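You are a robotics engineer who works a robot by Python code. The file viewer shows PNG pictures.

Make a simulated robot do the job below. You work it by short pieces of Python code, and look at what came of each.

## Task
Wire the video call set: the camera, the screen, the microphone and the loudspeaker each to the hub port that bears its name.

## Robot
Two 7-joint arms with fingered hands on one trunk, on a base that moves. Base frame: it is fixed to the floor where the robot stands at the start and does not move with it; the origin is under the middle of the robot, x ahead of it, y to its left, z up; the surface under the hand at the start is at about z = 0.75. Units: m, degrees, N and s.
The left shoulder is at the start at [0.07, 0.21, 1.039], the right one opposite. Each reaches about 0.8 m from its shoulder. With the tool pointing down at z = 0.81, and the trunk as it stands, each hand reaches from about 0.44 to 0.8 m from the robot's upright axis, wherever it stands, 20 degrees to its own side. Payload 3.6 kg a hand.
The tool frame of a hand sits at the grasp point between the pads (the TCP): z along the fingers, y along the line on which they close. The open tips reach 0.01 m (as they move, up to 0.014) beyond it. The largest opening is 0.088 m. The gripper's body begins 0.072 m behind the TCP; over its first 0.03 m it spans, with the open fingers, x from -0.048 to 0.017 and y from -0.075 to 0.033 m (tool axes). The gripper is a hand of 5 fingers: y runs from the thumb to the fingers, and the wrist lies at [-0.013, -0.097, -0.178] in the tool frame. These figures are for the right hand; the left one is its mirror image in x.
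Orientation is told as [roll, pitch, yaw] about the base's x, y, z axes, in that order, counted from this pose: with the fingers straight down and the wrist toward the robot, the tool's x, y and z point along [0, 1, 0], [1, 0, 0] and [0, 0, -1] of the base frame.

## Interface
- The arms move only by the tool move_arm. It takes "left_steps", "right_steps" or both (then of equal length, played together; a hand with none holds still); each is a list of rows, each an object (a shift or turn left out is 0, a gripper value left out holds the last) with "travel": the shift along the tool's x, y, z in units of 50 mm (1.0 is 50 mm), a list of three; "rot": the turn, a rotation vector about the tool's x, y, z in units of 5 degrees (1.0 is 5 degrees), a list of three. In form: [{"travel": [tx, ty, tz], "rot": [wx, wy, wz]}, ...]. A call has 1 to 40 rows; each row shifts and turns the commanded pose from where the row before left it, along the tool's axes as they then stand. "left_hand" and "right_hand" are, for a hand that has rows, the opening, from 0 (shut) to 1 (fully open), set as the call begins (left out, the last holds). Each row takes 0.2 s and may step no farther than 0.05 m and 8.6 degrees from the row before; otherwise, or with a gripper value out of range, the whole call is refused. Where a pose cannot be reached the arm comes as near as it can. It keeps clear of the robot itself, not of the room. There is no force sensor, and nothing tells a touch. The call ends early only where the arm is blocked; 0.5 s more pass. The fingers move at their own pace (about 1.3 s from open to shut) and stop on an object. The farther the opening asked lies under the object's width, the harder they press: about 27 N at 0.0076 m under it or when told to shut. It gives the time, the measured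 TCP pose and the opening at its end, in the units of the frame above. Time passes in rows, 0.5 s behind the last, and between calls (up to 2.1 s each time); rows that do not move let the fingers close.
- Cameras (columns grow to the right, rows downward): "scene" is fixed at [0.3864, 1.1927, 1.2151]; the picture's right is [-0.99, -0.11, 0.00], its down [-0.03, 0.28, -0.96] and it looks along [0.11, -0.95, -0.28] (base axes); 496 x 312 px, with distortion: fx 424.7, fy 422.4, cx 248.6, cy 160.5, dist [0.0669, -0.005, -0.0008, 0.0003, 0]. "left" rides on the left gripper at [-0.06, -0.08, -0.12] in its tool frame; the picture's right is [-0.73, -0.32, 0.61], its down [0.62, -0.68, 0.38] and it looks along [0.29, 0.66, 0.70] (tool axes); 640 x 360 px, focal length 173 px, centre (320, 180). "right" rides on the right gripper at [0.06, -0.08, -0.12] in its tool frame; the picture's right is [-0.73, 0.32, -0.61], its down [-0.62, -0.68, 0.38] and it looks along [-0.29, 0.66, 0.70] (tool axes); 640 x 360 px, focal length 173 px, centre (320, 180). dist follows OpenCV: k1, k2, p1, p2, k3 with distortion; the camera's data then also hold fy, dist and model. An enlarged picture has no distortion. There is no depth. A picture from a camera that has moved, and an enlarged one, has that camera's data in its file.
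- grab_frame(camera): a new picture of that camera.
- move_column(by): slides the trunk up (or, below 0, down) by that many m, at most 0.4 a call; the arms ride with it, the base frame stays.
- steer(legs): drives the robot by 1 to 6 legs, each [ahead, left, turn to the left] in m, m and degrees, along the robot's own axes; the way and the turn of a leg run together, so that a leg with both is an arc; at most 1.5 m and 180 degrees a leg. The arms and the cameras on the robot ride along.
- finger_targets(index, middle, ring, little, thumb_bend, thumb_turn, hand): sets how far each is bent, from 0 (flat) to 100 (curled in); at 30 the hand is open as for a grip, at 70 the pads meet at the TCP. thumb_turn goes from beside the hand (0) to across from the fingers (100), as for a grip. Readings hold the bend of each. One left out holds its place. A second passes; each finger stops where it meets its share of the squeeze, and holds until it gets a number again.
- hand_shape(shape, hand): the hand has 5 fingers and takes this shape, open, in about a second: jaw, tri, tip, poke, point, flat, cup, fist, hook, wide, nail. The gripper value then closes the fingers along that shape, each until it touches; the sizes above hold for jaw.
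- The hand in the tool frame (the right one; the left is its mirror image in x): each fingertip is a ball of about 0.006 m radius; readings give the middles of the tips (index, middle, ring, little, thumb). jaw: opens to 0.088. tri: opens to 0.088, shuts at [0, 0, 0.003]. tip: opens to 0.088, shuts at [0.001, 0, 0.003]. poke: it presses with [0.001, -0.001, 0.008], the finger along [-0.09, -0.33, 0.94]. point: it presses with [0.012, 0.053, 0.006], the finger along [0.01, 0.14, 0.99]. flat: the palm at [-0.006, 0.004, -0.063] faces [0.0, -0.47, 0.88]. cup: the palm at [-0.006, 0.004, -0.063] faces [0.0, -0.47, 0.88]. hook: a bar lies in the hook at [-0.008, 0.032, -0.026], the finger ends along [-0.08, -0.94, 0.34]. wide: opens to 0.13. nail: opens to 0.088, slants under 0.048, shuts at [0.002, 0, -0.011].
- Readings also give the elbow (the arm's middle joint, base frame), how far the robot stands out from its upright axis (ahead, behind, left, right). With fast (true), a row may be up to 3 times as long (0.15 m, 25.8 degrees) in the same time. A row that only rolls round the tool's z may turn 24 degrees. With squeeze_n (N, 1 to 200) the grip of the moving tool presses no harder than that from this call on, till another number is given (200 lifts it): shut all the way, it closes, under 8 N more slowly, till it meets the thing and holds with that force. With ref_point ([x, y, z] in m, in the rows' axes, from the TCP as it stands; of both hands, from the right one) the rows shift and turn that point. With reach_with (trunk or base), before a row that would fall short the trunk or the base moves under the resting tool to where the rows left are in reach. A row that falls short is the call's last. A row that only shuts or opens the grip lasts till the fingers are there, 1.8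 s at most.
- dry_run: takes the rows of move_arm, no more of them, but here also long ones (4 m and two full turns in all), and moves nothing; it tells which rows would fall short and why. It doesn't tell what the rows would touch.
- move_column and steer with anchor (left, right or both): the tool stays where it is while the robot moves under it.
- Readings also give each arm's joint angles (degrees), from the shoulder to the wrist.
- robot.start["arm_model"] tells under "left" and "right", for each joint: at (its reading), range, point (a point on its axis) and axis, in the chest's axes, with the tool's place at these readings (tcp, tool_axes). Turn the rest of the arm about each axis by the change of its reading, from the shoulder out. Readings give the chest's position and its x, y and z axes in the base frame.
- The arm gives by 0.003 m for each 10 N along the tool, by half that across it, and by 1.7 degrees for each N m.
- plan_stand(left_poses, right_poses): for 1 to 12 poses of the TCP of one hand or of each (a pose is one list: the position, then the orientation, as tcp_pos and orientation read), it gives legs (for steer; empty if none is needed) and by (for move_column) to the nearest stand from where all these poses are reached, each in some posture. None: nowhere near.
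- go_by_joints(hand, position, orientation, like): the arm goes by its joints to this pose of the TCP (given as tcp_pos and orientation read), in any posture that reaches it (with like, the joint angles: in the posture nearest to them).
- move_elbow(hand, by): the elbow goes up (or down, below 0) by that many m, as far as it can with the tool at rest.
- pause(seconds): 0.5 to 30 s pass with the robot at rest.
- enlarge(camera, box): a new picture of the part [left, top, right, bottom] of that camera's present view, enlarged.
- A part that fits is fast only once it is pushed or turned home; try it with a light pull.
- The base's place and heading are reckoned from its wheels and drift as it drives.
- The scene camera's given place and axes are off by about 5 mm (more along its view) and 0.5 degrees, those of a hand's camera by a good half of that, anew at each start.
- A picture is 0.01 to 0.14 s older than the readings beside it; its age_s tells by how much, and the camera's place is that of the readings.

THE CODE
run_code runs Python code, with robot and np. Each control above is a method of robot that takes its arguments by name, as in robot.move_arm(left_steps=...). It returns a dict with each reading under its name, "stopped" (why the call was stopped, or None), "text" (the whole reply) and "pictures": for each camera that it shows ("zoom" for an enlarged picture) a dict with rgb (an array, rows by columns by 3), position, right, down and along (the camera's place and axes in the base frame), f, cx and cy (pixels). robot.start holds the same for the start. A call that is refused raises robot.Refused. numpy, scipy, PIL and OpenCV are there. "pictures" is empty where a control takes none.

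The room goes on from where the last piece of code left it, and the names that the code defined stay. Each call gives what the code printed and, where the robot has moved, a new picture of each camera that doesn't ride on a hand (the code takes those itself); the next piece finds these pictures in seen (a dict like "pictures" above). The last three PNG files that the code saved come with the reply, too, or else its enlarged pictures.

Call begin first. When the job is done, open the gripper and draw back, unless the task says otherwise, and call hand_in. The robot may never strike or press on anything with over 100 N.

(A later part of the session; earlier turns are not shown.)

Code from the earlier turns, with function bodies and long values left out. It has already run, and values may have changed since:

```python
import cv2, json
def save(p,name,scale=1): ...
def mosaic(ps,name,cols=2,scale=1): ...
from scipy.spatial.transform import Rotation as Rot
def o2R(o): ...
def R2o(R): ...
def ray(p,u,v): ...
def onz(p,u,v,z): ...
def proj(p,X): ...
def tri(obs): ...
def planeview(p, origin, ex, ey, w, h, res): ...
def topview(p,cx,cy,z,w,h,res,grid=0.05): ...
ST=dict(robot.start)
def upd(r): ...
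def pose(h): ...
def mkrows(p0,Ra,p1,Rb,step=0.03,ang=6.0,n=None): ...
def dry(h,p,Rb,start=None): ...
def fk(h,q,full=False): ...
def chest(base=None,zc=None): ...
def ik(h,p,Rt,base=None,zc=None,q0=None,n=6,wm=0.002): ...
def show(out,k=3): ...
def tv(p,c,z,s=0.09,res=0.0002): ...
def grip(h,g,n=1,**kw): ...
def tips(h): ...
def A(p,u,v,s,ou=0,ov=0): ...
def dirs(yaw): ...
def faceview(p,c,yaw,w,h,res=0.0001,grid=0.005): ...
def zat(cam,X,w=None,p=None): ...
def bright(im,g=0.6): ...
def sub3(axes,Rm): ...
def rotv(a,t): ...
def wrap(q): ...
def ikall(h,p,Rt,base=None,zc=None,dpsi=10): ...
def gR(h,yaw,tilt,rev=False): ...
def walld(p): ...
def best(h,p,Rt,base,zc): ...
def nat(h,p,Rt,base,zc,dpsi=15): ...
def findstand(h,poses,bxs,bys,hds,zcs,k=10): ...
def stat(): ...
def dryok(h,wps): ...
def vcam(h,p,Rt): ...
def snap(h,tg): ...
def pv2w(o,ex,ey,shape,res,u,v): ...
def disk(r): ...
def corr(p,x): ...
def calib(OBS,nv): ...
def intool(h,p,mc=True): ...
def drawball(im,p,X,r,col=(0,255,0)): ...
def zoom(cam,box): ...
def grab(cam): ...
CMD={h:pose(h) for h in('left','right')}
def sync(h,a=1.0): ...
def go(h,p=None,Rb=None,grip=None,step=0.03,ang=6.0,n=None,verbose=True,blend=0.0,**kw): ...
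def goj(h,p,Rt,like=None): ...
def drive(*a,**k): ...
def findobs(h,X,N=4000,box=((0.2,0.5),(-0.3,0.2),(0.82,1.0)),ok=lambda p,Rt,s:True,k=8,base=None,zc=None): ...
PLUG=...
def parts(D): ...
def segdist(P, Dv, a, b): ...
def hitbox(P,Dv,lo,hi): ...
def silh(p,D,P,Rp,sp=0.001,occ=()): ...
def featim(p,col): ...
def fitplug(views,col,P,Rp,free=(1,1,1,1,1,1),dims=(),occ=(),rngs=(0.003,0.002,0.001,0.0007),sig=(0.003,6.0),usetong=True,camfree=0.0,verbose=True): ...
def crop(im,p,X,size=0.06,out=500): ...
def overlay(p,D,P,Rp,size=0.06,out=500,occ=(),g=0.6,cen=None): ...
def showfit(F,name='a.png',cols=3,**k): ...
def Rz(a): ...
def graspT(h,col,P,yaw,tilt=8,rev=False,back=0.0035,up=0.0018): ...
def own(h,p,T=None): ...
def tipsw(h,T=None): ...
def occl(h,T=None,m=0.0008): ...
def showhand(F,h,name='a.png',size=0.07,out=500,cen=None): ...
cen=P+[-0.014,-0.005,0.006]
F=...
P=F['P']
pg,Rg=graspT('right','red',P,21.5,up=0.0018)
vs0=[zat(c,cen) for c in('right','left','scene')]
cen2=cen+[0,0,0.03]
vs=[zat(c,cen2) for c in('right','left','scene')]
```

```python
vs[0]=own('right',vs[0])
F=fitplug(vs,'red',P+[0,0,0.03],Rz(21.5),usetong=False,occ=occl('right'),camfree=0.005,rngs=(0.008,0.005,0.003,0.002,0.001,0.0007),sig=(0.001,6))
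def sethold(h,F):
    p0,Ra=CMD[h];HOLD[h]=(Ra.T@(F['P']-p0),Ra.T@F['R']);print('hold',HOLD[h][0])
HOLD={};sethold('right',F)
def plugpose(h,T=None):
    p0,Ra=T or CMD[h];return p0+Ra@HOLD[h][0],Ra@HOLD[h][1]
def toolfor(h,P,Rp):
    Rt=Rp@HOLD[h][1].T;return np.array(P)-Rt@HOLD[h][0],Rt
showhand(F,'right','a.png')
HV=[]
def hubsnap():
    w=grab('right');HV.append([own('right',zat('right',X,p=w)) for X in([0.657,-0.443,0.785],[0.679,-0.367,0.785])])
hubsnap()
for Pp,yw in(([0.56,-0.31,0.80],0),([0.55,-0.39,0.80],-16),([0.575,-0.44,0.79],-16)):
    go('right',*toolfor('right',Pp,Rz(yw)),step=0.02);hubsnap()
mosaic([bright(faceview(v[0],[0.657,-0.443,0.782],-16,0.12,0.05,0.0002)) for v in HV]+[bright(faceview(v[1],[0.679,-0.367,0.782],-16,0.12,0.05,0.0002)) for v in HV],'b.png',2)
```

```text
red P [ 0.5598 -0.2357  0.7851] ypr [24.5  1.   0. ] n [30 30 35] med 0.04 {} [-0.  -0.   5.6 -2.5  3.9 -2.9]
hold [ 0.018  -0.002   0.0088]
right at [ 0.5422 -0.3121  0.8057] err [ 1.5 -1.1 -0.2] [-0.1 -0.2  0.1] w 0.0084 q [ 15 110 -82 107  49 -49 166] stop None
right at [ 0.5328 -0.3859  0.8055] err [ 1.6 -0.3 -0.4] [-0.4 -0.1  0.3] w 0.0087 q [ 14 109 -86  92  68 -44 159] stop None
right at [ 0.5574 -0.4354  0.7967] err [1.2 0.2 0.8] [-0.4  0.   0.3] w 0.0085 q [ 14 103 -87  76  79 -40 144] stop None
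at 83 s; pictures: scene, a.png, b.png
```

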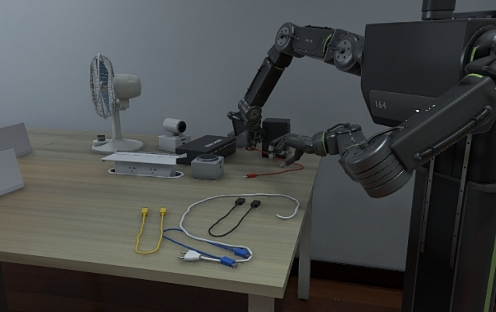

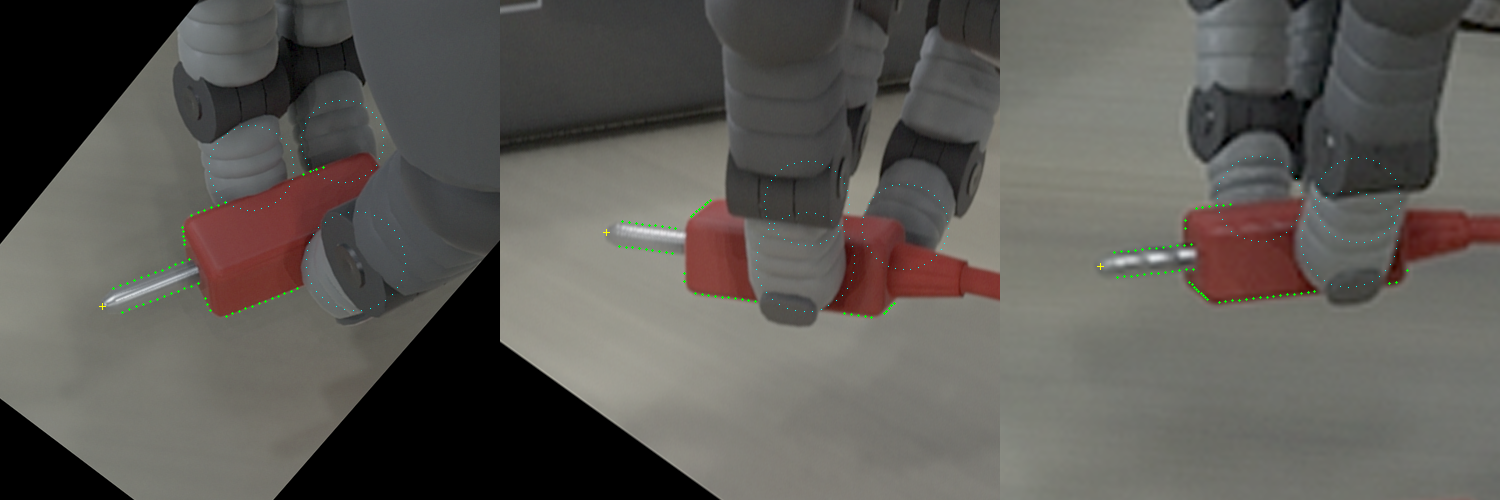

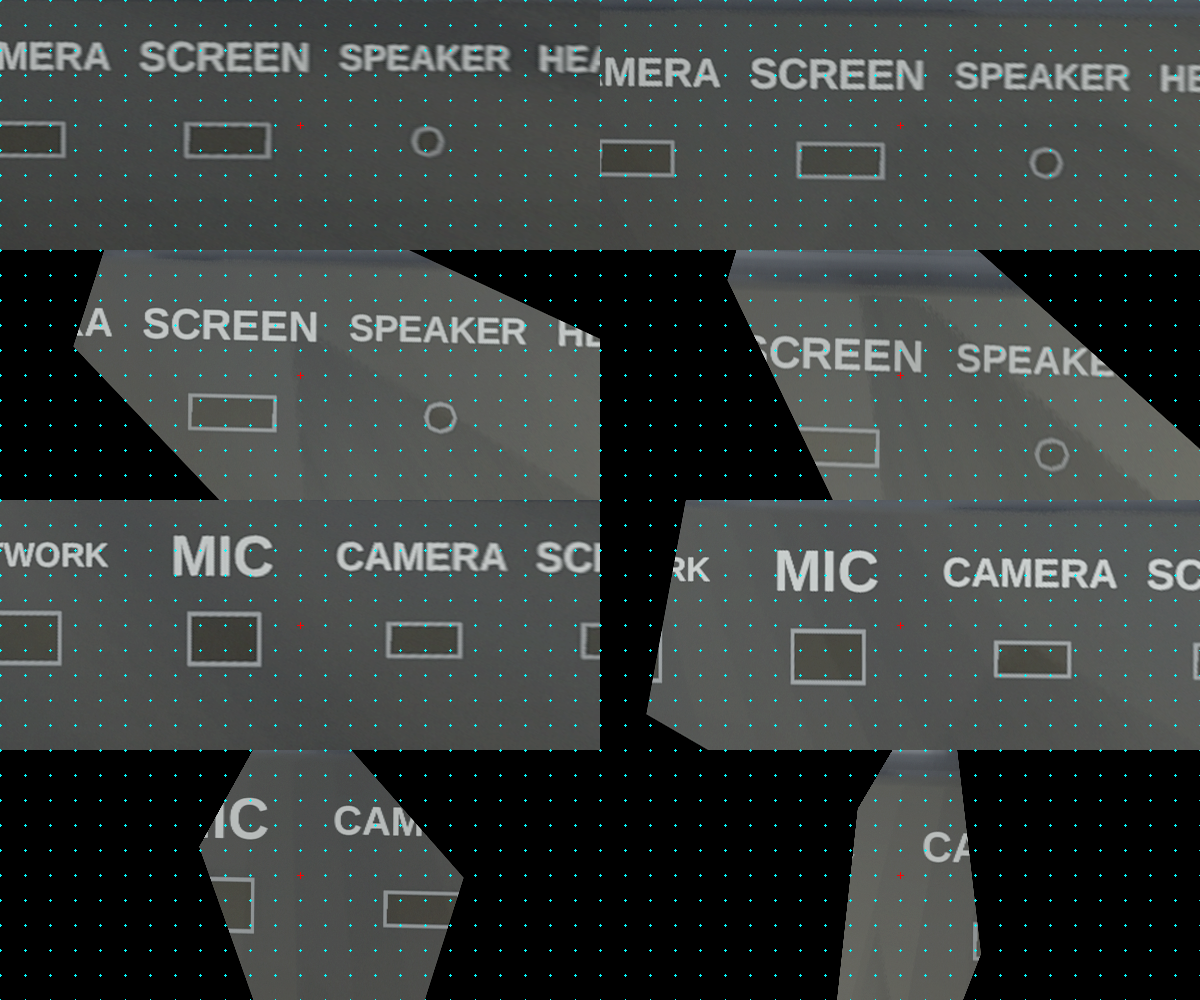

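```python
PSZ={'hMIC':(0.0128,0.0088),'hCAM':(0.013,0.0054),'hSCR':(0.0152,0.0054),'hSPK':(0.0044,0.0044),'voice':(0.0128,0.0088),'video':(0.013,0.0054),'picture':(0.0152,0.0054),'sound':(0.0044,0.0044)}
def ptemp(name,res):
    w,h=PSZ[name];m=0.0025;nu=int((w/2+m)/res);nv=int((h/2+m)/res);y,x=np.mgrid[-nv:nv+1,-nu:nu+1]*res
    d=np.hypot(x,y)-w/2 if w==h else np.maximum(abs(x)-w/2,abs(y)-h/2)
    sm=lambda t:1/(1+np.exp(-t/0.00012))
    if name in('voice','video','picture'): t=sm(d)
    else: t=sm(d)-0.9*sm(d-0.0011)
    return t.astype(np.float32)
def findport(p,name,X,yaw,rg=0.012,res=0.0002,mask=None):
    f,l,u=dirs(yaw);t=ptemp(name,res);w=t.shape[1]*res+2*rg;h=t.shape[0]*res+2*rg
    im=planeview(p,X,-l,-u,w,h,res);g=im.astype(np.float32).mean(2)
    c=cv2.matchTemplate(g,t,cv2.TM_CCOEFF_NORMED);v,u_=np.unravel_index(np.argmax(c),c.shape);sc=c[v,u_]
    du=dv=0
    if 0<u_<c.shape[1]-1 and 0<v<c.shape[0]-1:
        du=(c[v,u_-1]-c[v,u_+1])/(2*(c[v,u_-1]-2*sc+c[v,u_+1]));dv=(c[v-1,u_]-c[v+1,u_])/(2*(c[v-1,u_]-2*sc+c[v+1,u_]))
    Xo=pv2w(X,-l,-u,g.shape,res,u_+du+(t.shape[1]-1)/2,v+dv+(t.shape[0]-1)/2)
    return proj(p,Xo)[0],float(sc),Xo
def triport(name,views,X,yaw,minsc=0.6,rg=0.02):
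    for it in range(2):
        ob=[];scs=[]
        for p in views:
            uv,sc,_=findport(p,name,X,yaw,rg if it==0 else 0.006);scs.append(round(sc,2))
            if sc>minsc: ob.append((p,*uv))
        X,r=tri(ob)
    print(name,X,r,scs);return X
PP={}
PP['hSPK']=triport('hSPK',[v[0] for v in HV],np.array([0.648,-0.462,0.781]),-16)
PP['hSCR']=triport('hSCR',[v[0] for v in HV[:3]],np.array([0.659,-0.424,0.781]),-16)
PP['hCAM']=triport('hCAM',[v[1] for v in HV[:2]],np.array([0.670,-0.386,0.781]),-16)
PP['hMIC']=triport('hMIC',[v[1] for v in HV[:2]],np.array([0.681,-0.348,0.781]),-16)
X=PP['hSPK'];mosaic([bright(faceview(v[0],X+dirs(-16)[1]*0.02,-16,0.12,0.05,0.0002)) for v in HV],'b.png',2)
vl=zat('left',X);vsn=zat('scene',X);mosaic([bright(vl['rgb']),bright(vsn['rgb']),bright(grab('left')['rgb']),bright(grab('right')['rgb'])],'a.png',2)
```

```text
hSPK [ 0.6468 -0.4624  0.7809] [0.0015, 0.0007, 0.0005, 0.001] [0.91, 0.91, 0.87, 0.88]
hSCR [ 0.6586 -0.4255  0.7804] [0.0011, 0.0009, 0.0005] [0.92, 0.92, 0.86]
hCAM [ 0.668  -0.3842  0.783 ] [0.0007, 0.0007] [0.9, 0.89]
hMIC [ 0.6793 -0.3476  0.7826] [0.0007, 0.0007] [0.92, 0.91]
at 83 s; pictures: b.png, a.png
```

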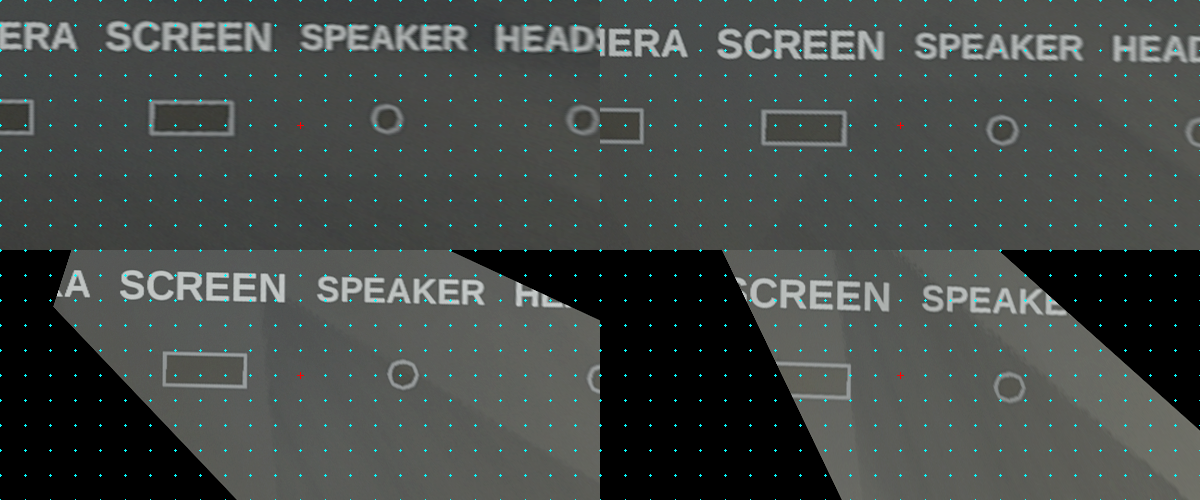

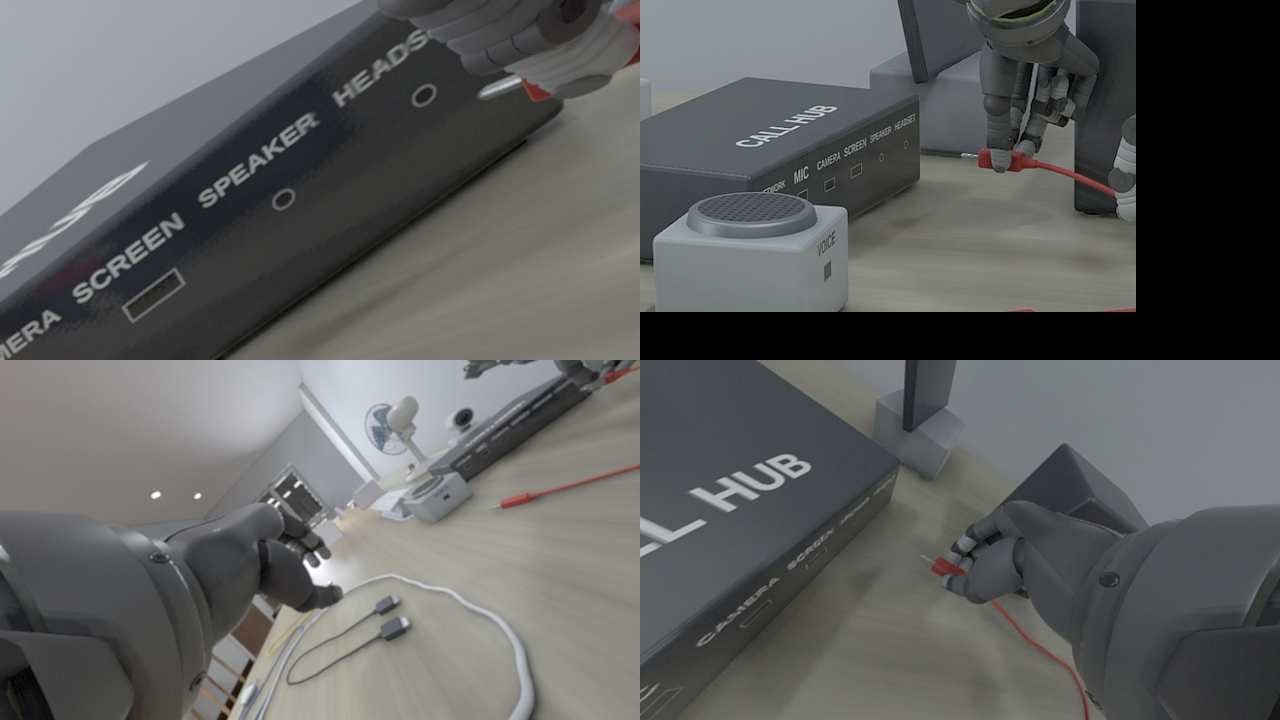

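```python
HY=-16.3
fH,lH,uH=dirs(HY)
for k,n in enumerate(('hSPK','hSCR','hCAM','hMIC')): PP[n]=np.array([0.6470,-0.4624,0.7812])+lH*0.0395*k
YAW={n:HY for n in PP}
def register(p,names,rg=0.014,minsc=0.55,verbose=True):
    q=dict(p)
    for it in range(2):
        ds=[];sc_=[]
        for n in names:
            uv,sc,Xo=findport(q,n,PP[n],YAW[n],rg if it==0 else 0.002);sc_.append(round(sc,2))
            if sc>minsc:
                o,d=ray(q,*uv);v=PP[n]-o;ds.append(v-d*(v@d))
        if not ds: print('register failed',p.get('cam'),sc_);return None
        ds=np.array(ds);q['position']=q['position']+np.median(ds,0)
    if verbose: print(p.get('cam'),'shift',np.round((q['position']-p['position'])*1000,1),'spread',np.round(np.ptp(ds,axis=0)*1000,2),sc_)
    return q
def rel(name,P,Rp,col):
    Rq=Rz(YAW[name]);tip=P+Rp@[PLUG[col]['Lt'],0,0]
    print(name,'tip(f,l,u) mm',np.round(Rq.T@(tip-PP[name])*1000,2),'face',np.round(Rq.T@(P-PP[name])*1000,2),'ypr',np.round(Rot.from_matrix(Rq.T@Rp).as_euler('ZYX',degrees=True),1))
    return Rq.T@(tip-PP[name])
def aim(h,col,name,gap,dl=0,du=0,**k):
    f,l,u=dirs(YAW[name]);return go(h,*toolfor(h,PP[name]-f*(gap+PLUG[col]['Lt'])+l*dl+u*du,Rz(YAW[name])),**k)
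def markport(q,name):
    f,l,u=dirs(YAW[name]);w,h=PSZ[name]
    t=np.linspace(0,2*np.pi,24,endpoint=False)
    pts=[PP[name]+l*w/2*np.cos(a)+u*h/2*np.sin(a) for a in t] if w==h else [PP[name]+l*w/2*a+u*h/2*b for a in np.linspace(-1,1,9) for b in(-1,1)]+[PP[name]+l*w/2*a+u*h/2*b for b in np.linspace(-1,1,5) for a in(-1,1)]
    for u_,v_ in proj(q,pts): cv2.circle(q['rgb'],(int(round(u_)),int(round(v_))),1,(255,0,255),-1)
    return q
def showins(F,name,fn='a.png',size=0.06): 
    mosaic([markport(overlay(p,F['D'],F['P'],F['R'],size,500,F['occ'],cen=PP[name]-dirs(YAW[name])[0]*0.012),name) for p in F['views']],fn,3)
aim('right','red','hSPK',0.03,step=0.015);aim('right','red','hSPK',0.008,step=0.008);upd(robot.pause(seconds=0.5))
cen=PP['hSPK']-fH*0.012
vo=own('right',zat('right',cen));vl=register(zat('left',cen),['hSPK','hSCR']);vsn=register(zat('scene',cen),['hSPK','hSCR','hCAM'])
P,Rp=plugpose('right')
F=fitplug([vo,vl,vsn],'red',P,Rp,usetong=False,occ=occl('right'),camfree=0.005,sig=(0.001,4));rel('hSPK',F['P'],F['R'],'red')
F=fitplug([vo,vl,vsn],'red',F['P'],F['R'],usetong=False,occ=occl('right'),sig=(0.003,2));rel('hSPK',F['P'],F['R'],'red')
showins(F,'hSPK')
```

```text
right at [ 0.5877 -0.4463  0.7873] err [ 1.7 -0.7  0.2] [-0.1 -0.2  0.2] w 0.0085 q [ 16  97 -85  64  85 -42 135] stop None
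right at [ 0.6081 -0.4527  0.7876] err [ 1.  -0.9  0.5] [-0.1 -0.2  0.2] w 0.0085 q [ 18  93 -83  56  87 -45 128] stop None
left shift [-5.7 -4.5 -0.1] spread [0.4  0.39 0.21] [0.8, 0.9]
scene shift [-4.  -1.2  1.8] spread [0.09 0.16 0.6 ] [0.64, 0.86, 0.84]
red P [ 0.6263 -0.456   0.7813] ypr [-14.9  -1.6  -1.2] n [25 22 36] med 0.05 {} [-0.   0.   0.1 -1.   0.9 -1. ]
hSPK tip(f,l,u) mm [-7.66  0.7   0.47] face [-21.65   0.35   0.07] ypr [ 1.4 -1.6 -1.2]
red P [ 0.6263 -0.4564  0.7806] ypr [-16.4  -1.7  -3.3] n [28 21 34] med 0.09 {} 
hSPK tip(f,l,u) mm [-7.56 -0.1  -0.23] face [-21.56  -0.09  -0.64] ypr [-0.1 -1.7 -3.3]
at 86 s; pictures: scene, a.png
```

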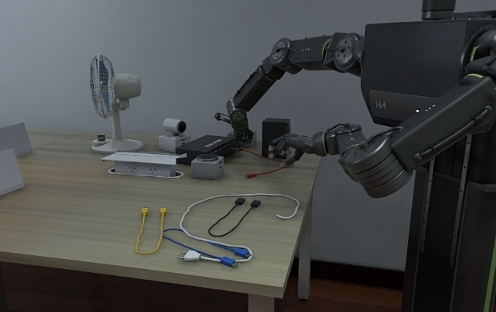

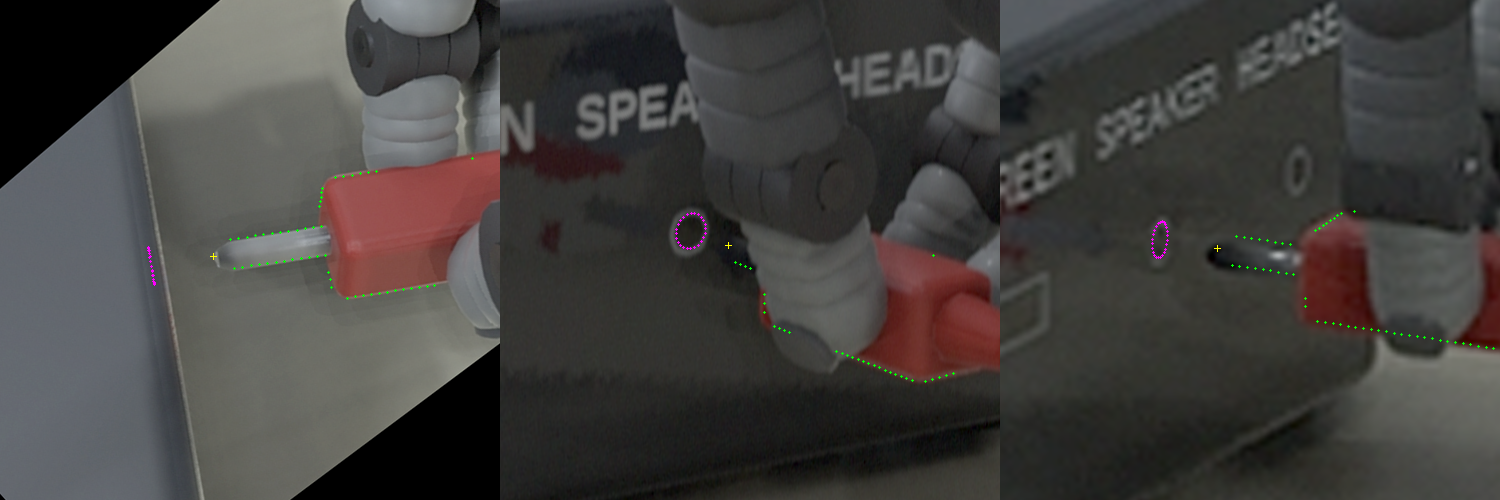

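```python
def enh(im,lo=1,hi=97,g=0.7):
    im=np.asarray(im).astype(np.float32);m=im.sum(2)>0;a,b=np.percentile(im[m],[lo,hi]);return (255*np.clip((im-a)/(b-a+1e-6),0,1)**g).astype(np.uint8)
def axisview(p,name,size=0.036,out=500,back=0.008,gaps=(0,5,10,15,20),**k):
    f,l,u=dirs(YAW[name]);q=crop(p['rgb'],p,PP[name]-f*back,size,out);q['rgb']=enh(q['rgb'],**k)
    for g in gaps:
        u_,v_=proj(q,PP[name]-f*g/1000)[0];cv2.drawMarker(q['rgb'],(int(round(u_)),int(round(v_))),(255,0,255),cv2.MARKER_CROSS,7)
    return q
def avgzoom(cam,X,n=3):
    w=grab(cam);zs=[zat(cam,X,p=w) for _ in range(n)];q=dict(zs[0]);q['rgb']=np.mean([z['rgb'] for z in zs],0).round().astype(np.uint8);return q
vl=register(avgzoom('left',cen),['hSPK']);vsn=register(avgzoom('scene',cen),['hSPK','hSCR'])
Q=[axisview(v,'hSPK',hi=90) for v in(vo,vl,vsn)];mosaic(Q,'a.png',3)
```

```text
left shift [-6.  -4.5  0. ] spread [0. 0. 0.] [0.78]
scene shift [-4.1 -1.2  1.9] spread [0.1  0.05 0.25] [0.64, 0.88]
at 86 s; pictures: a.png
```

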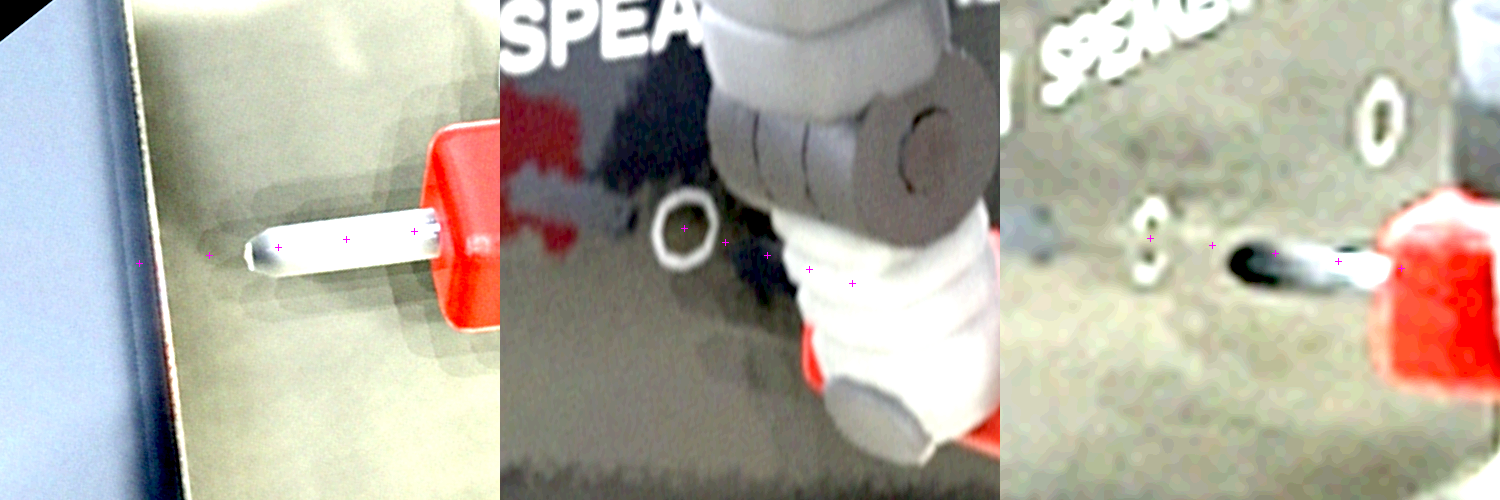

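```python
def tiprel(name,obs):
    X,r=tri(obs);d=Rz(YAW[name]).T@(X-PP[name]);print('rel f,l,u mm',np.round(d*1000,2),'res',r);return d
d=tiprel('hSPK',[(Q[0],245,256),(Q[2],231,261)])
d3=tiprel('hSPK',[(Q[0],245,256),(Q[2],231,261),(Q[1],238,260)])
b=tiprel('hSPK',[(Q[0],436,233),(Q[2],392,272)])
def nudge(h,name,df=0,dl=0,du=0,yaw=0,pitch=0,roll=0,about=None,**k):
    f,l,u=dirs(YAW[name]);p0,Ra=CMD[h];c=PP[name] if about is None else about
    dR=Rot.from_rotvec(u*yaw+l*pitch+f*roll,degrees=True).as_matrix()
    return go(h,c+dR@(p0-c)+(f*df+l*dl+u*du)/1000,dR@Ra,**k)
```

```text
rel f,l,u mm [-7.21  0.42 -0.63] res [0.0005, 0.0005]
rel f,l,u mm [-7.2   0.41 -0.73] res [0.0005, 0.0005, 0.0001]
rel f,l,u mm [-20.7    1.25   0.47] res [0.0009, 0.0009]
at 86 s; pictures: none, as the robot has not moved
```

```python
nudge('right','hSPK',df=4.0,du=0.9,pitch=-2,about=PP['hSPK']-fH*0.007,n=2);upd(robot.pause(seconds=0.5))
def look3(name,regl,regs,h='right',o='left',back=0.008,size=0.036,hi=90,show=True):
    cen=PP[name]-dirs(YAW[name])[0]*0.012
    V=[own(h,zat(h,cen))]
    for c,rg in((o,regl),('scene',regs)):
        if rg is None: continue
        z=avgzoom(c,cen);V.append(register(z,rg) or z)
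    Q=[axisview(v,name,size=size,back=back,hi=hi) for v in V]
    if show: mosaic(Q,'a.png',3)
    return V,Q
V,Q=look3('hSPK',['hSCR'],['hSCR','hCAM'])
```

```text
right at [ 0.6121 -0.4526  0.7868] err [1.3 0.2 0. ] [-0.   0.   0.3] w 0.0091 q [ 17  93 -83  56  86 -43 130] stop None
left shift [-5.4 -4.5 -0.3] spread [0. 0. 0.] [0.9]
scene shift [-4.1 -1.2  1.6] spread [0.09 0.14 0.44] [0.78, 0.84]
at 88 s; pictures: scene, a.png
```

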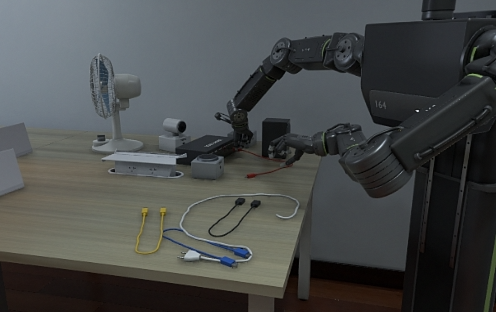

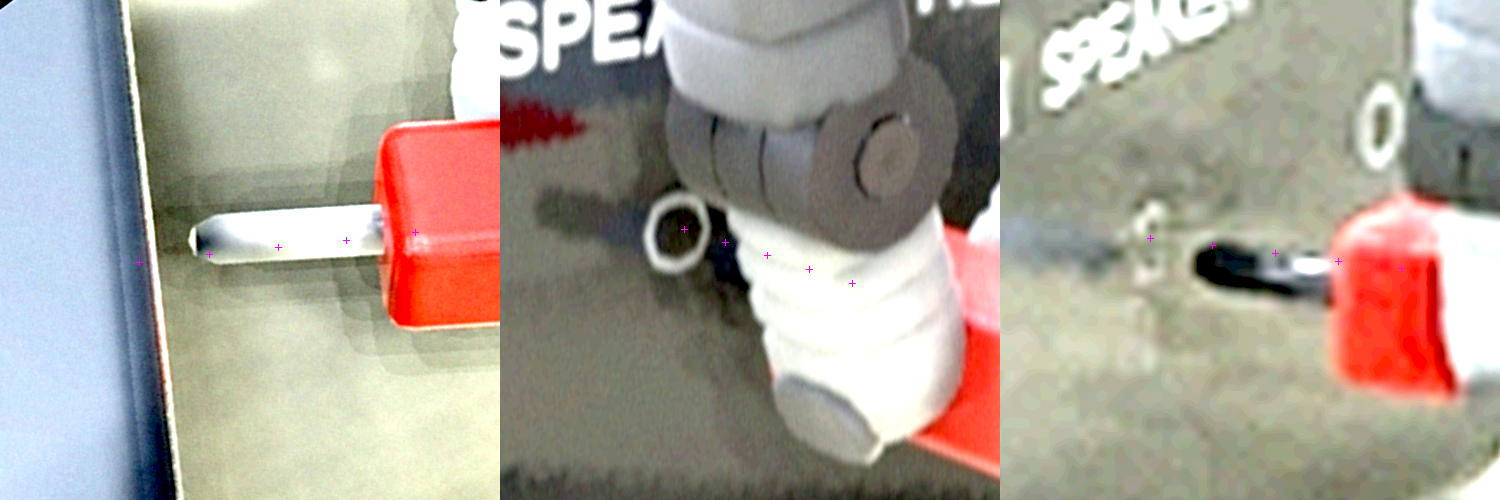

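```python
nudge('right','hSPK',df=1.5,du=1.1,dl=-0.4,n=1);upd(robot.pause(seconds=0.5))
V,Q=look3('hSPK',['hSCR'],['hSCR','hCAM'],size=0.03,back=0.006)
```

```text
right at [ 0.6134 -0.4526  0.7879] err [1.3 1.  0. ] [ 0.1 -0.   0.3] w 0.009 q [ 18  93 -83  56  86 -43 130] stop None
left shift [-5.3 -4.4 -0.3] spread [0. 0. 0.] [0.9]
scene shift [-4.1 -1.2  1.6] spread [0.09 0.14 0.44] [0.79, 0.84]
at 89 s; pictures: scene, a.png
```

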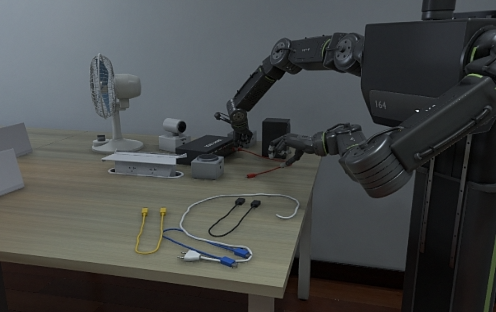

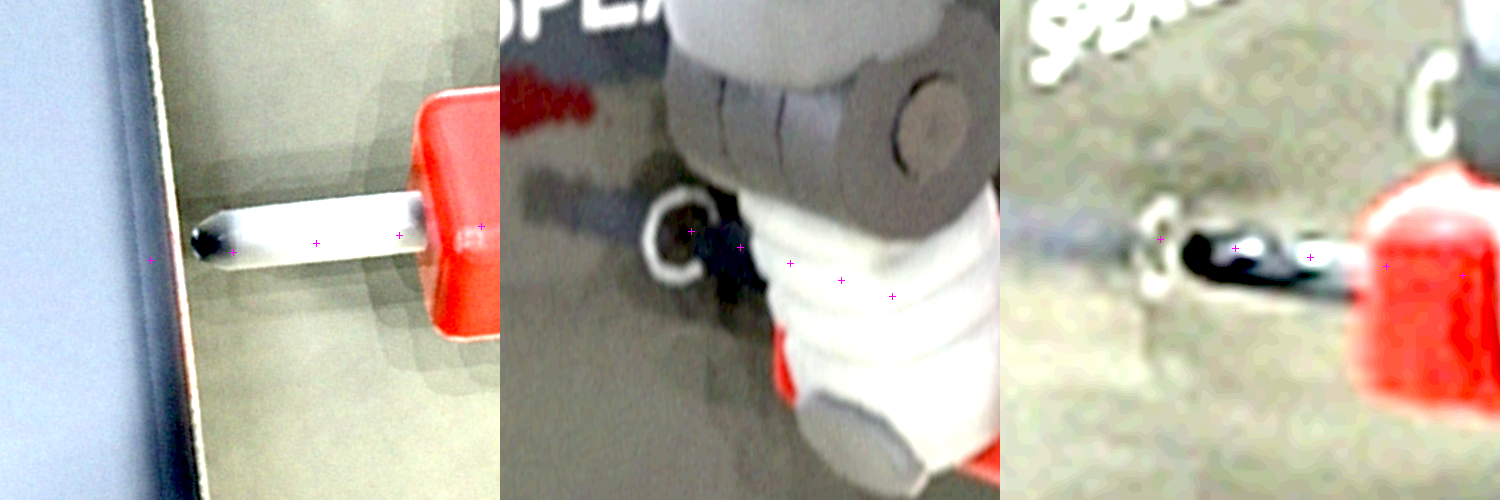

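```python
nudge('right','hSPK',df=6.5,du=0.2,n=5);upd(robot.pause(seconds=0.5))
V,Q=look3('hSPK',['hSCR'],['hSCR','hCAM'],size=0.036,back=0.006)
```

```text
right at [ 0.618  -0.4562  0.7889] err [-0.3 -0.7  0.8] [ 0.1 -0.   0.3] w 0.0087 q [ 18  92 -83  53  87 -44 127] stop None
left shift [-5.4 -4.4 -0.3] spread [0. 0. 0.] [0.89]
scene shift [-4.1 -1.2  1.7] spread [0.11 0.15 0.46] [0.73, 0.85]
at 91 s; pictures: scene, a.png
```

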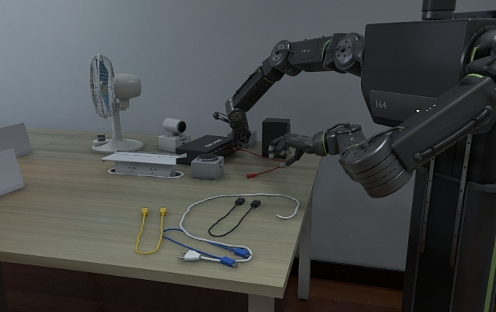

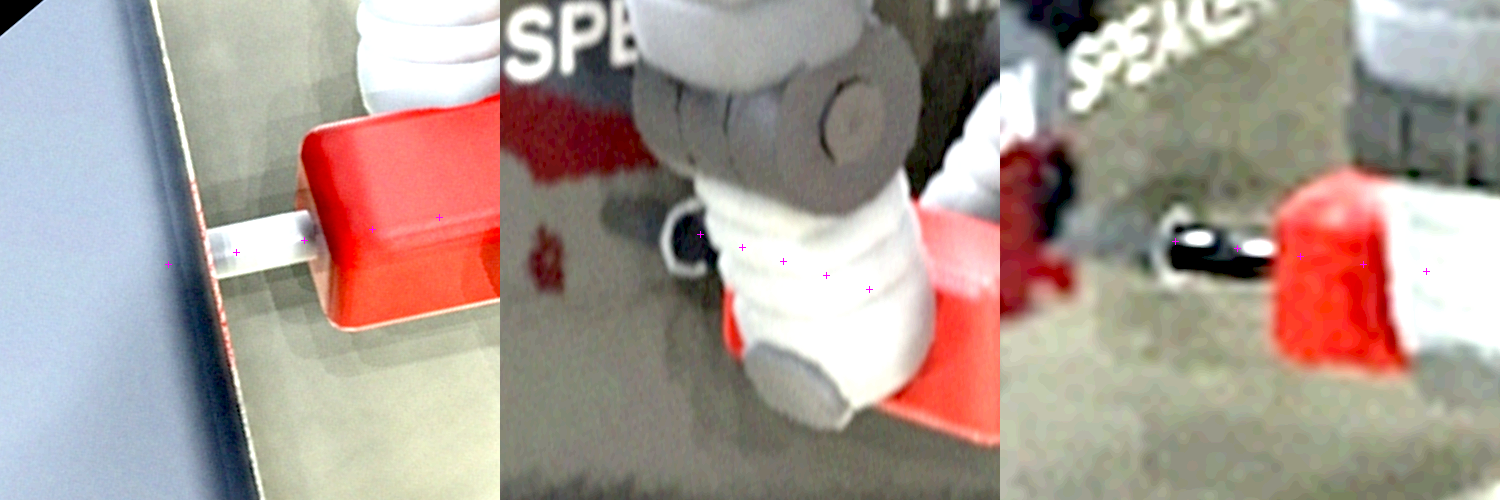

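```python
nudge('right','hSPK',df=8,n=6);upd(robot.pause(seconds=0.5))
V,Q=look3('hSPK',['hSCR'],['hSCR','hCAM'],size=0.05,back=0.01,hi=97);tips('right')
```

```text
right at [ 0.6246 -0.4581  0.7893] err [-1.4 -0.4  1.2] [-0.1 -0.1  0.1] w 0.0087 q [ 19  90 -82  50  88 -45 125] stop None
left shift [-6.1 -4.5 -1.9] spread [0. 0. 0.] [0.88]
scene shift [-4.1 -1.2  1.7] spread [0.12 0.15 0.47] [0.75, 0.87]
right tri w 0.0086 bend [69.0, 68.0, 100.0, 100.0, 65.0, 100.0] tips [[0.0067, 0.0087, 0.0028], [-0.0073, 0.0089, 0.0025], [-0.0204, -0.0033, -0.0546], [-0.031, -0.0046, -0.0588], [-0.0016, -0.0096, 0.0024]]
at 93 s; pictures: scene, a.png
```

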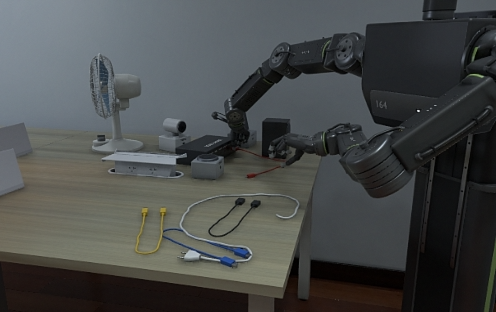

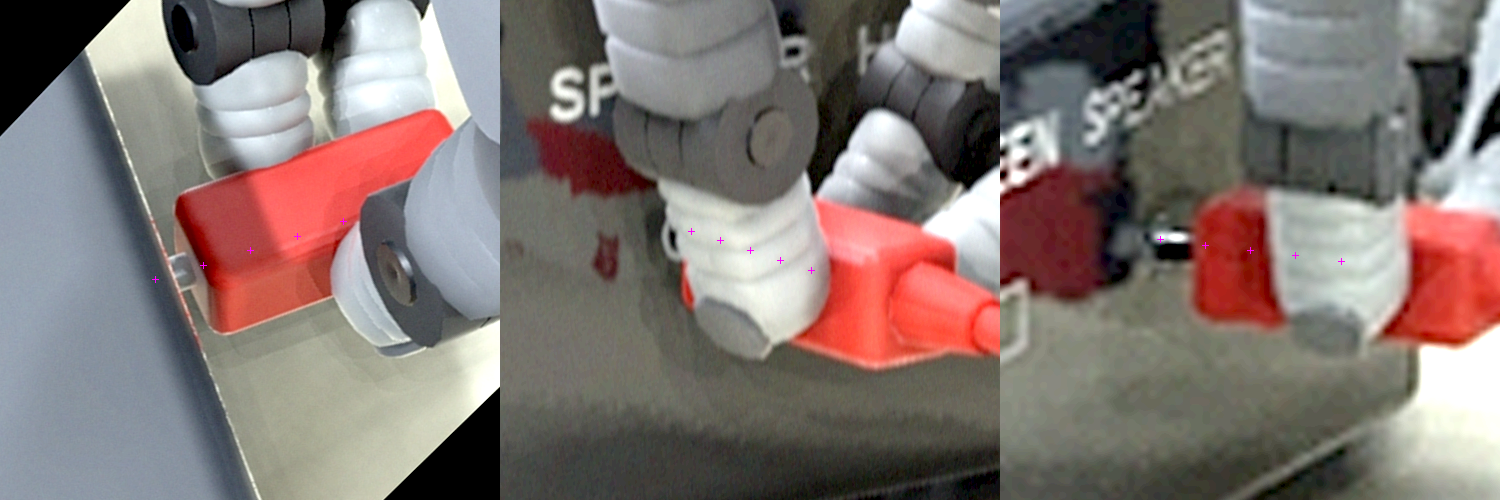

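```python
nudge('right','hSPK',df=4,n=4);upd(robot.pause(seconds=0.5))
V,Q=look3('hSPK',['hSCR'],['hSCR','hCAM'],size=0.05,back=0.01,hi=97);tips('right')
```

```text
right at [ 0.6286 -0.4595  0.7874] err [-1.3 -0.7 -0.7] [-0.   0.1  0.3] w 0.0086 q [ 19  89 -81  48  88 -46 123] stop None
left shift [-6.1 -4.5 -1.9] spread [0. 0. 0.] [0.89]
scene shift [-4.1 -1.2  1.6] spread [0.1  0.14 0.45] [0.72, 0.88]
right tri w 0.0086 bend [69.0, 68.0, 100.0, 100.0, 65.0, 100.0] tips [[0.0067, 0.0087, 0.0028], [-0.0073, 0.0089, 0.0025], [-0.0204, -0.0033, -0.0546], [-0.031, -0.0046, -0.0588], [-0.0007, -0.0109, 0.0011]]
at 95 s; pictures: scene, a.png
```

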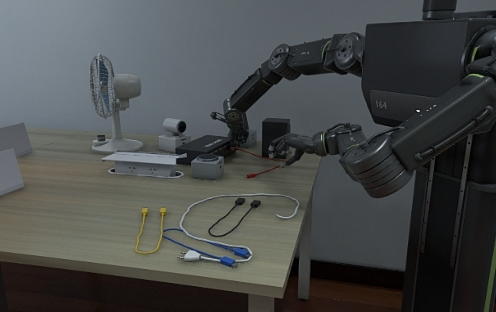

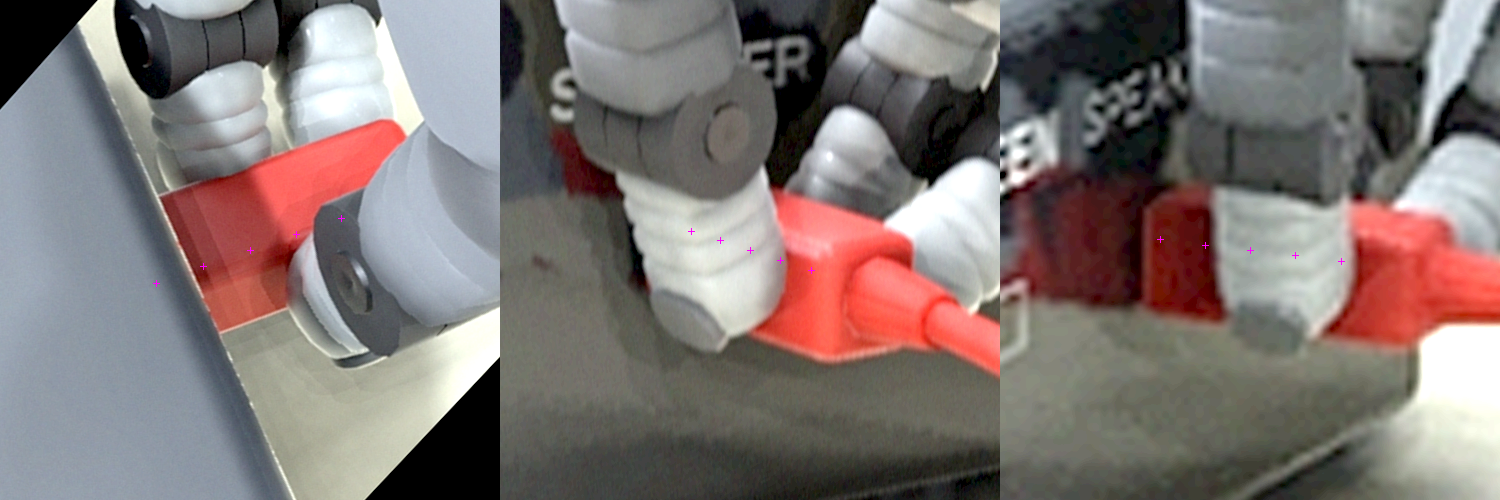

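```python
Qp=Q
nudge('right','hSPK',df=2.5,n=3);upd(robot.pause(seconds=0.5))
V,Q=look3('hSPK',['hSCR'],['hSCR','hCAM'],size=0.05,back=0.01,hi=97);tips('right')
```

```text
right at [ 0.6301 -0.459   0.7889] err [-2.2  0.5  0.8] [ 0.1  0.1 -0. ] w 0.0086 q [ 19  88 -81  46  89 -46 122] stop None
left shift [-6.  -4.5 -1.9] spread [0. 0. 0.] [0.89]
scene shift [-4.1 -1.2  1.7] spread [0.11 0.15 0.47] [0.74, 0.88]
right tri w 0.0086 bend [69.0, 68.0, 100.0, 100.0, 65.0, 100.0] tips [[0.0067, 0.0087, 0.0028], [-0.0073, 0.0089, 0.0025], [-0.0204, -0.0033, -0.0546], [-0.031, -0.0046, -0.0588], [-0.0016, -0.0112, 0.0017]]
at 96 s; pictures: scene, a.png
```

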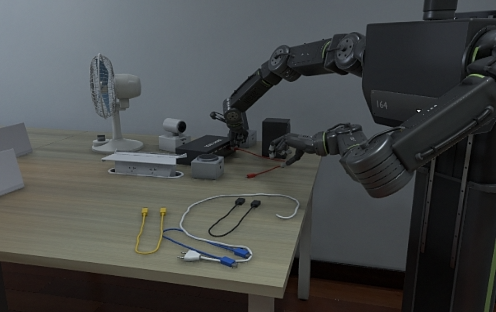

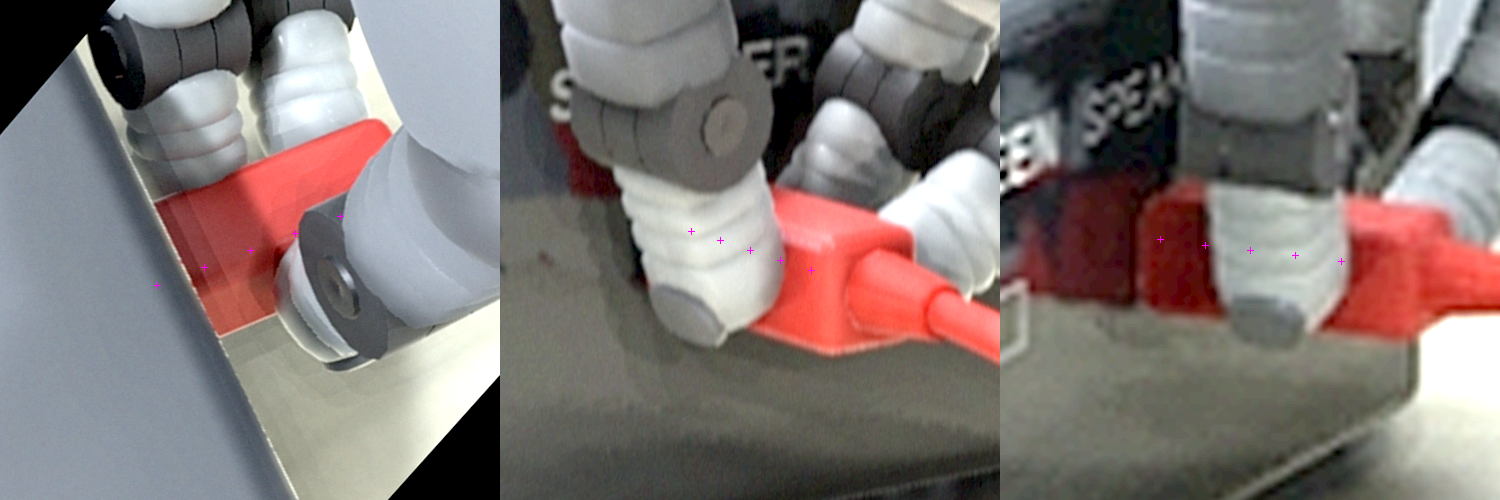

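```python
nudge('right','hSPK',df=-4.0,n=4);upd(robot.pause(seconds=0.5))
V,Q=look3('hSPK',['hSCR'],['hSCR','hCAM'],size=0.05,back=0.01,hi=97);tips('right')
```

```text
right at [ 0.6293 -0.4588  0.7876] err [ 0.9 -0.4 -0.5] [ 0.1 -0.   0.2] w 0.0081 q [ 19  89 -81  48  88 -46 123] stop None
left shift [-6.  -4.5 -1.9] spread [0. 0. 0.] [0.88]
scene shift [-4.1 -1.2  1.7] spread [0.09 0.14 0.46] [0.71, 0.87]
right tri w 0.0081 bend [69.0, 68.0, 100.0, 100.0, 66.0, 100.0] tips [[0.0067, 0.0087, 0.0028], [-0.0073, 0.0089, 0.0025], [-0.0204, -0.0033, -0.0546], [-0.031, -0.0046, -0.0588], [-0.0001, -0.0108, 0.0019]]
at 98 s; pictures: scene, a.png
```

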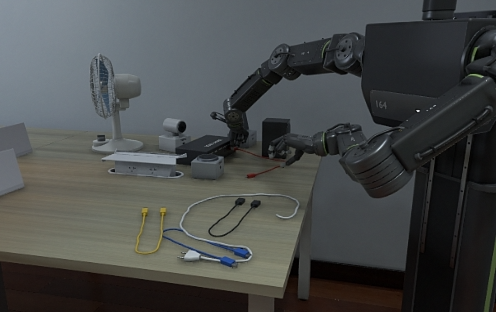

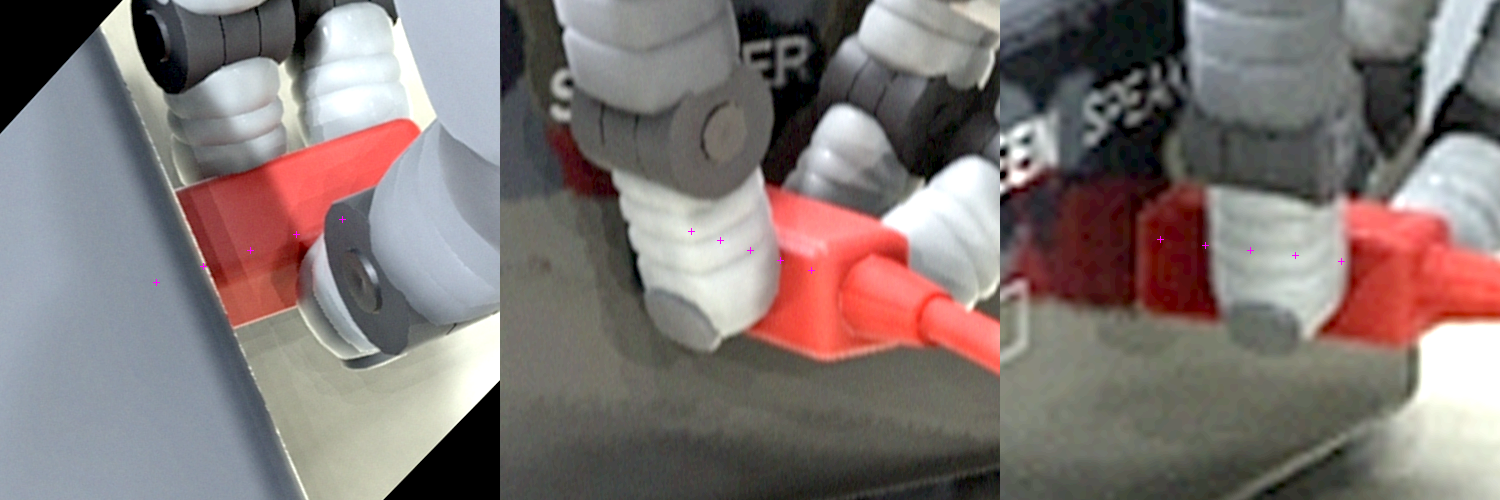

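```python
nudge('right','hSPK',df=1.2,n=2)
grip('right',0.24);grip('right',0.24,2);tips('right')
nudge('right','hSPK',df=-3,du=15,n=3);nudge('right','hSPK',df=-5,du=60,n=4)
V,Q=look3('hSPK',['hSCR'],['hSCR','hCAM'],size=0.07,back=0.015,hi=99)
save(grab('right'),'r.png',2)
```

```text
right at [ 0.6295 -0.4591  0.7878] err [-0.1 -0.3 -0.3] [ 0.1 -0.   0.2] w 0.0083 q [ 19  89 -81  47  89 -46 123] stop None
right tri w 0.0215 bend [61.0, 61.0, 95.0, 96.0, 60.0, 100.0] tips [[0.0069, 0.016, 0.0025], [-0.0071, 0.0158, 0.0028], [-0.0215, -0.0065, -0.0469], [-0.0316, -0.0064, -0.0523], [0.0005, -0.0177, 0.0034]]
right at [ 0.6286 -0.4583  0.8029] err [ 1.9 -0.4 -0.2] [ 0.  -0.1  0.2] w 0.0215 q [ 19  92 -81  52  88 -46 125] stop None
right at [ 0.6212 -0.4569  0.8637] err [-0.7 -0.4  0.6] [ 0.1 -0.   0.2] w 0.0215 q [ 20 104 -79  64  87 -49 126] stop None
left shift [-6.  -4.4 -2.1] spread [0. 0. 0.] [0.91]
scene shift [-4.1 -1.2  1.6] spread [0.11 0.14 0.43] [0.82, 0.86]
at 104 s; pictures: scene, a.png, r.png
```

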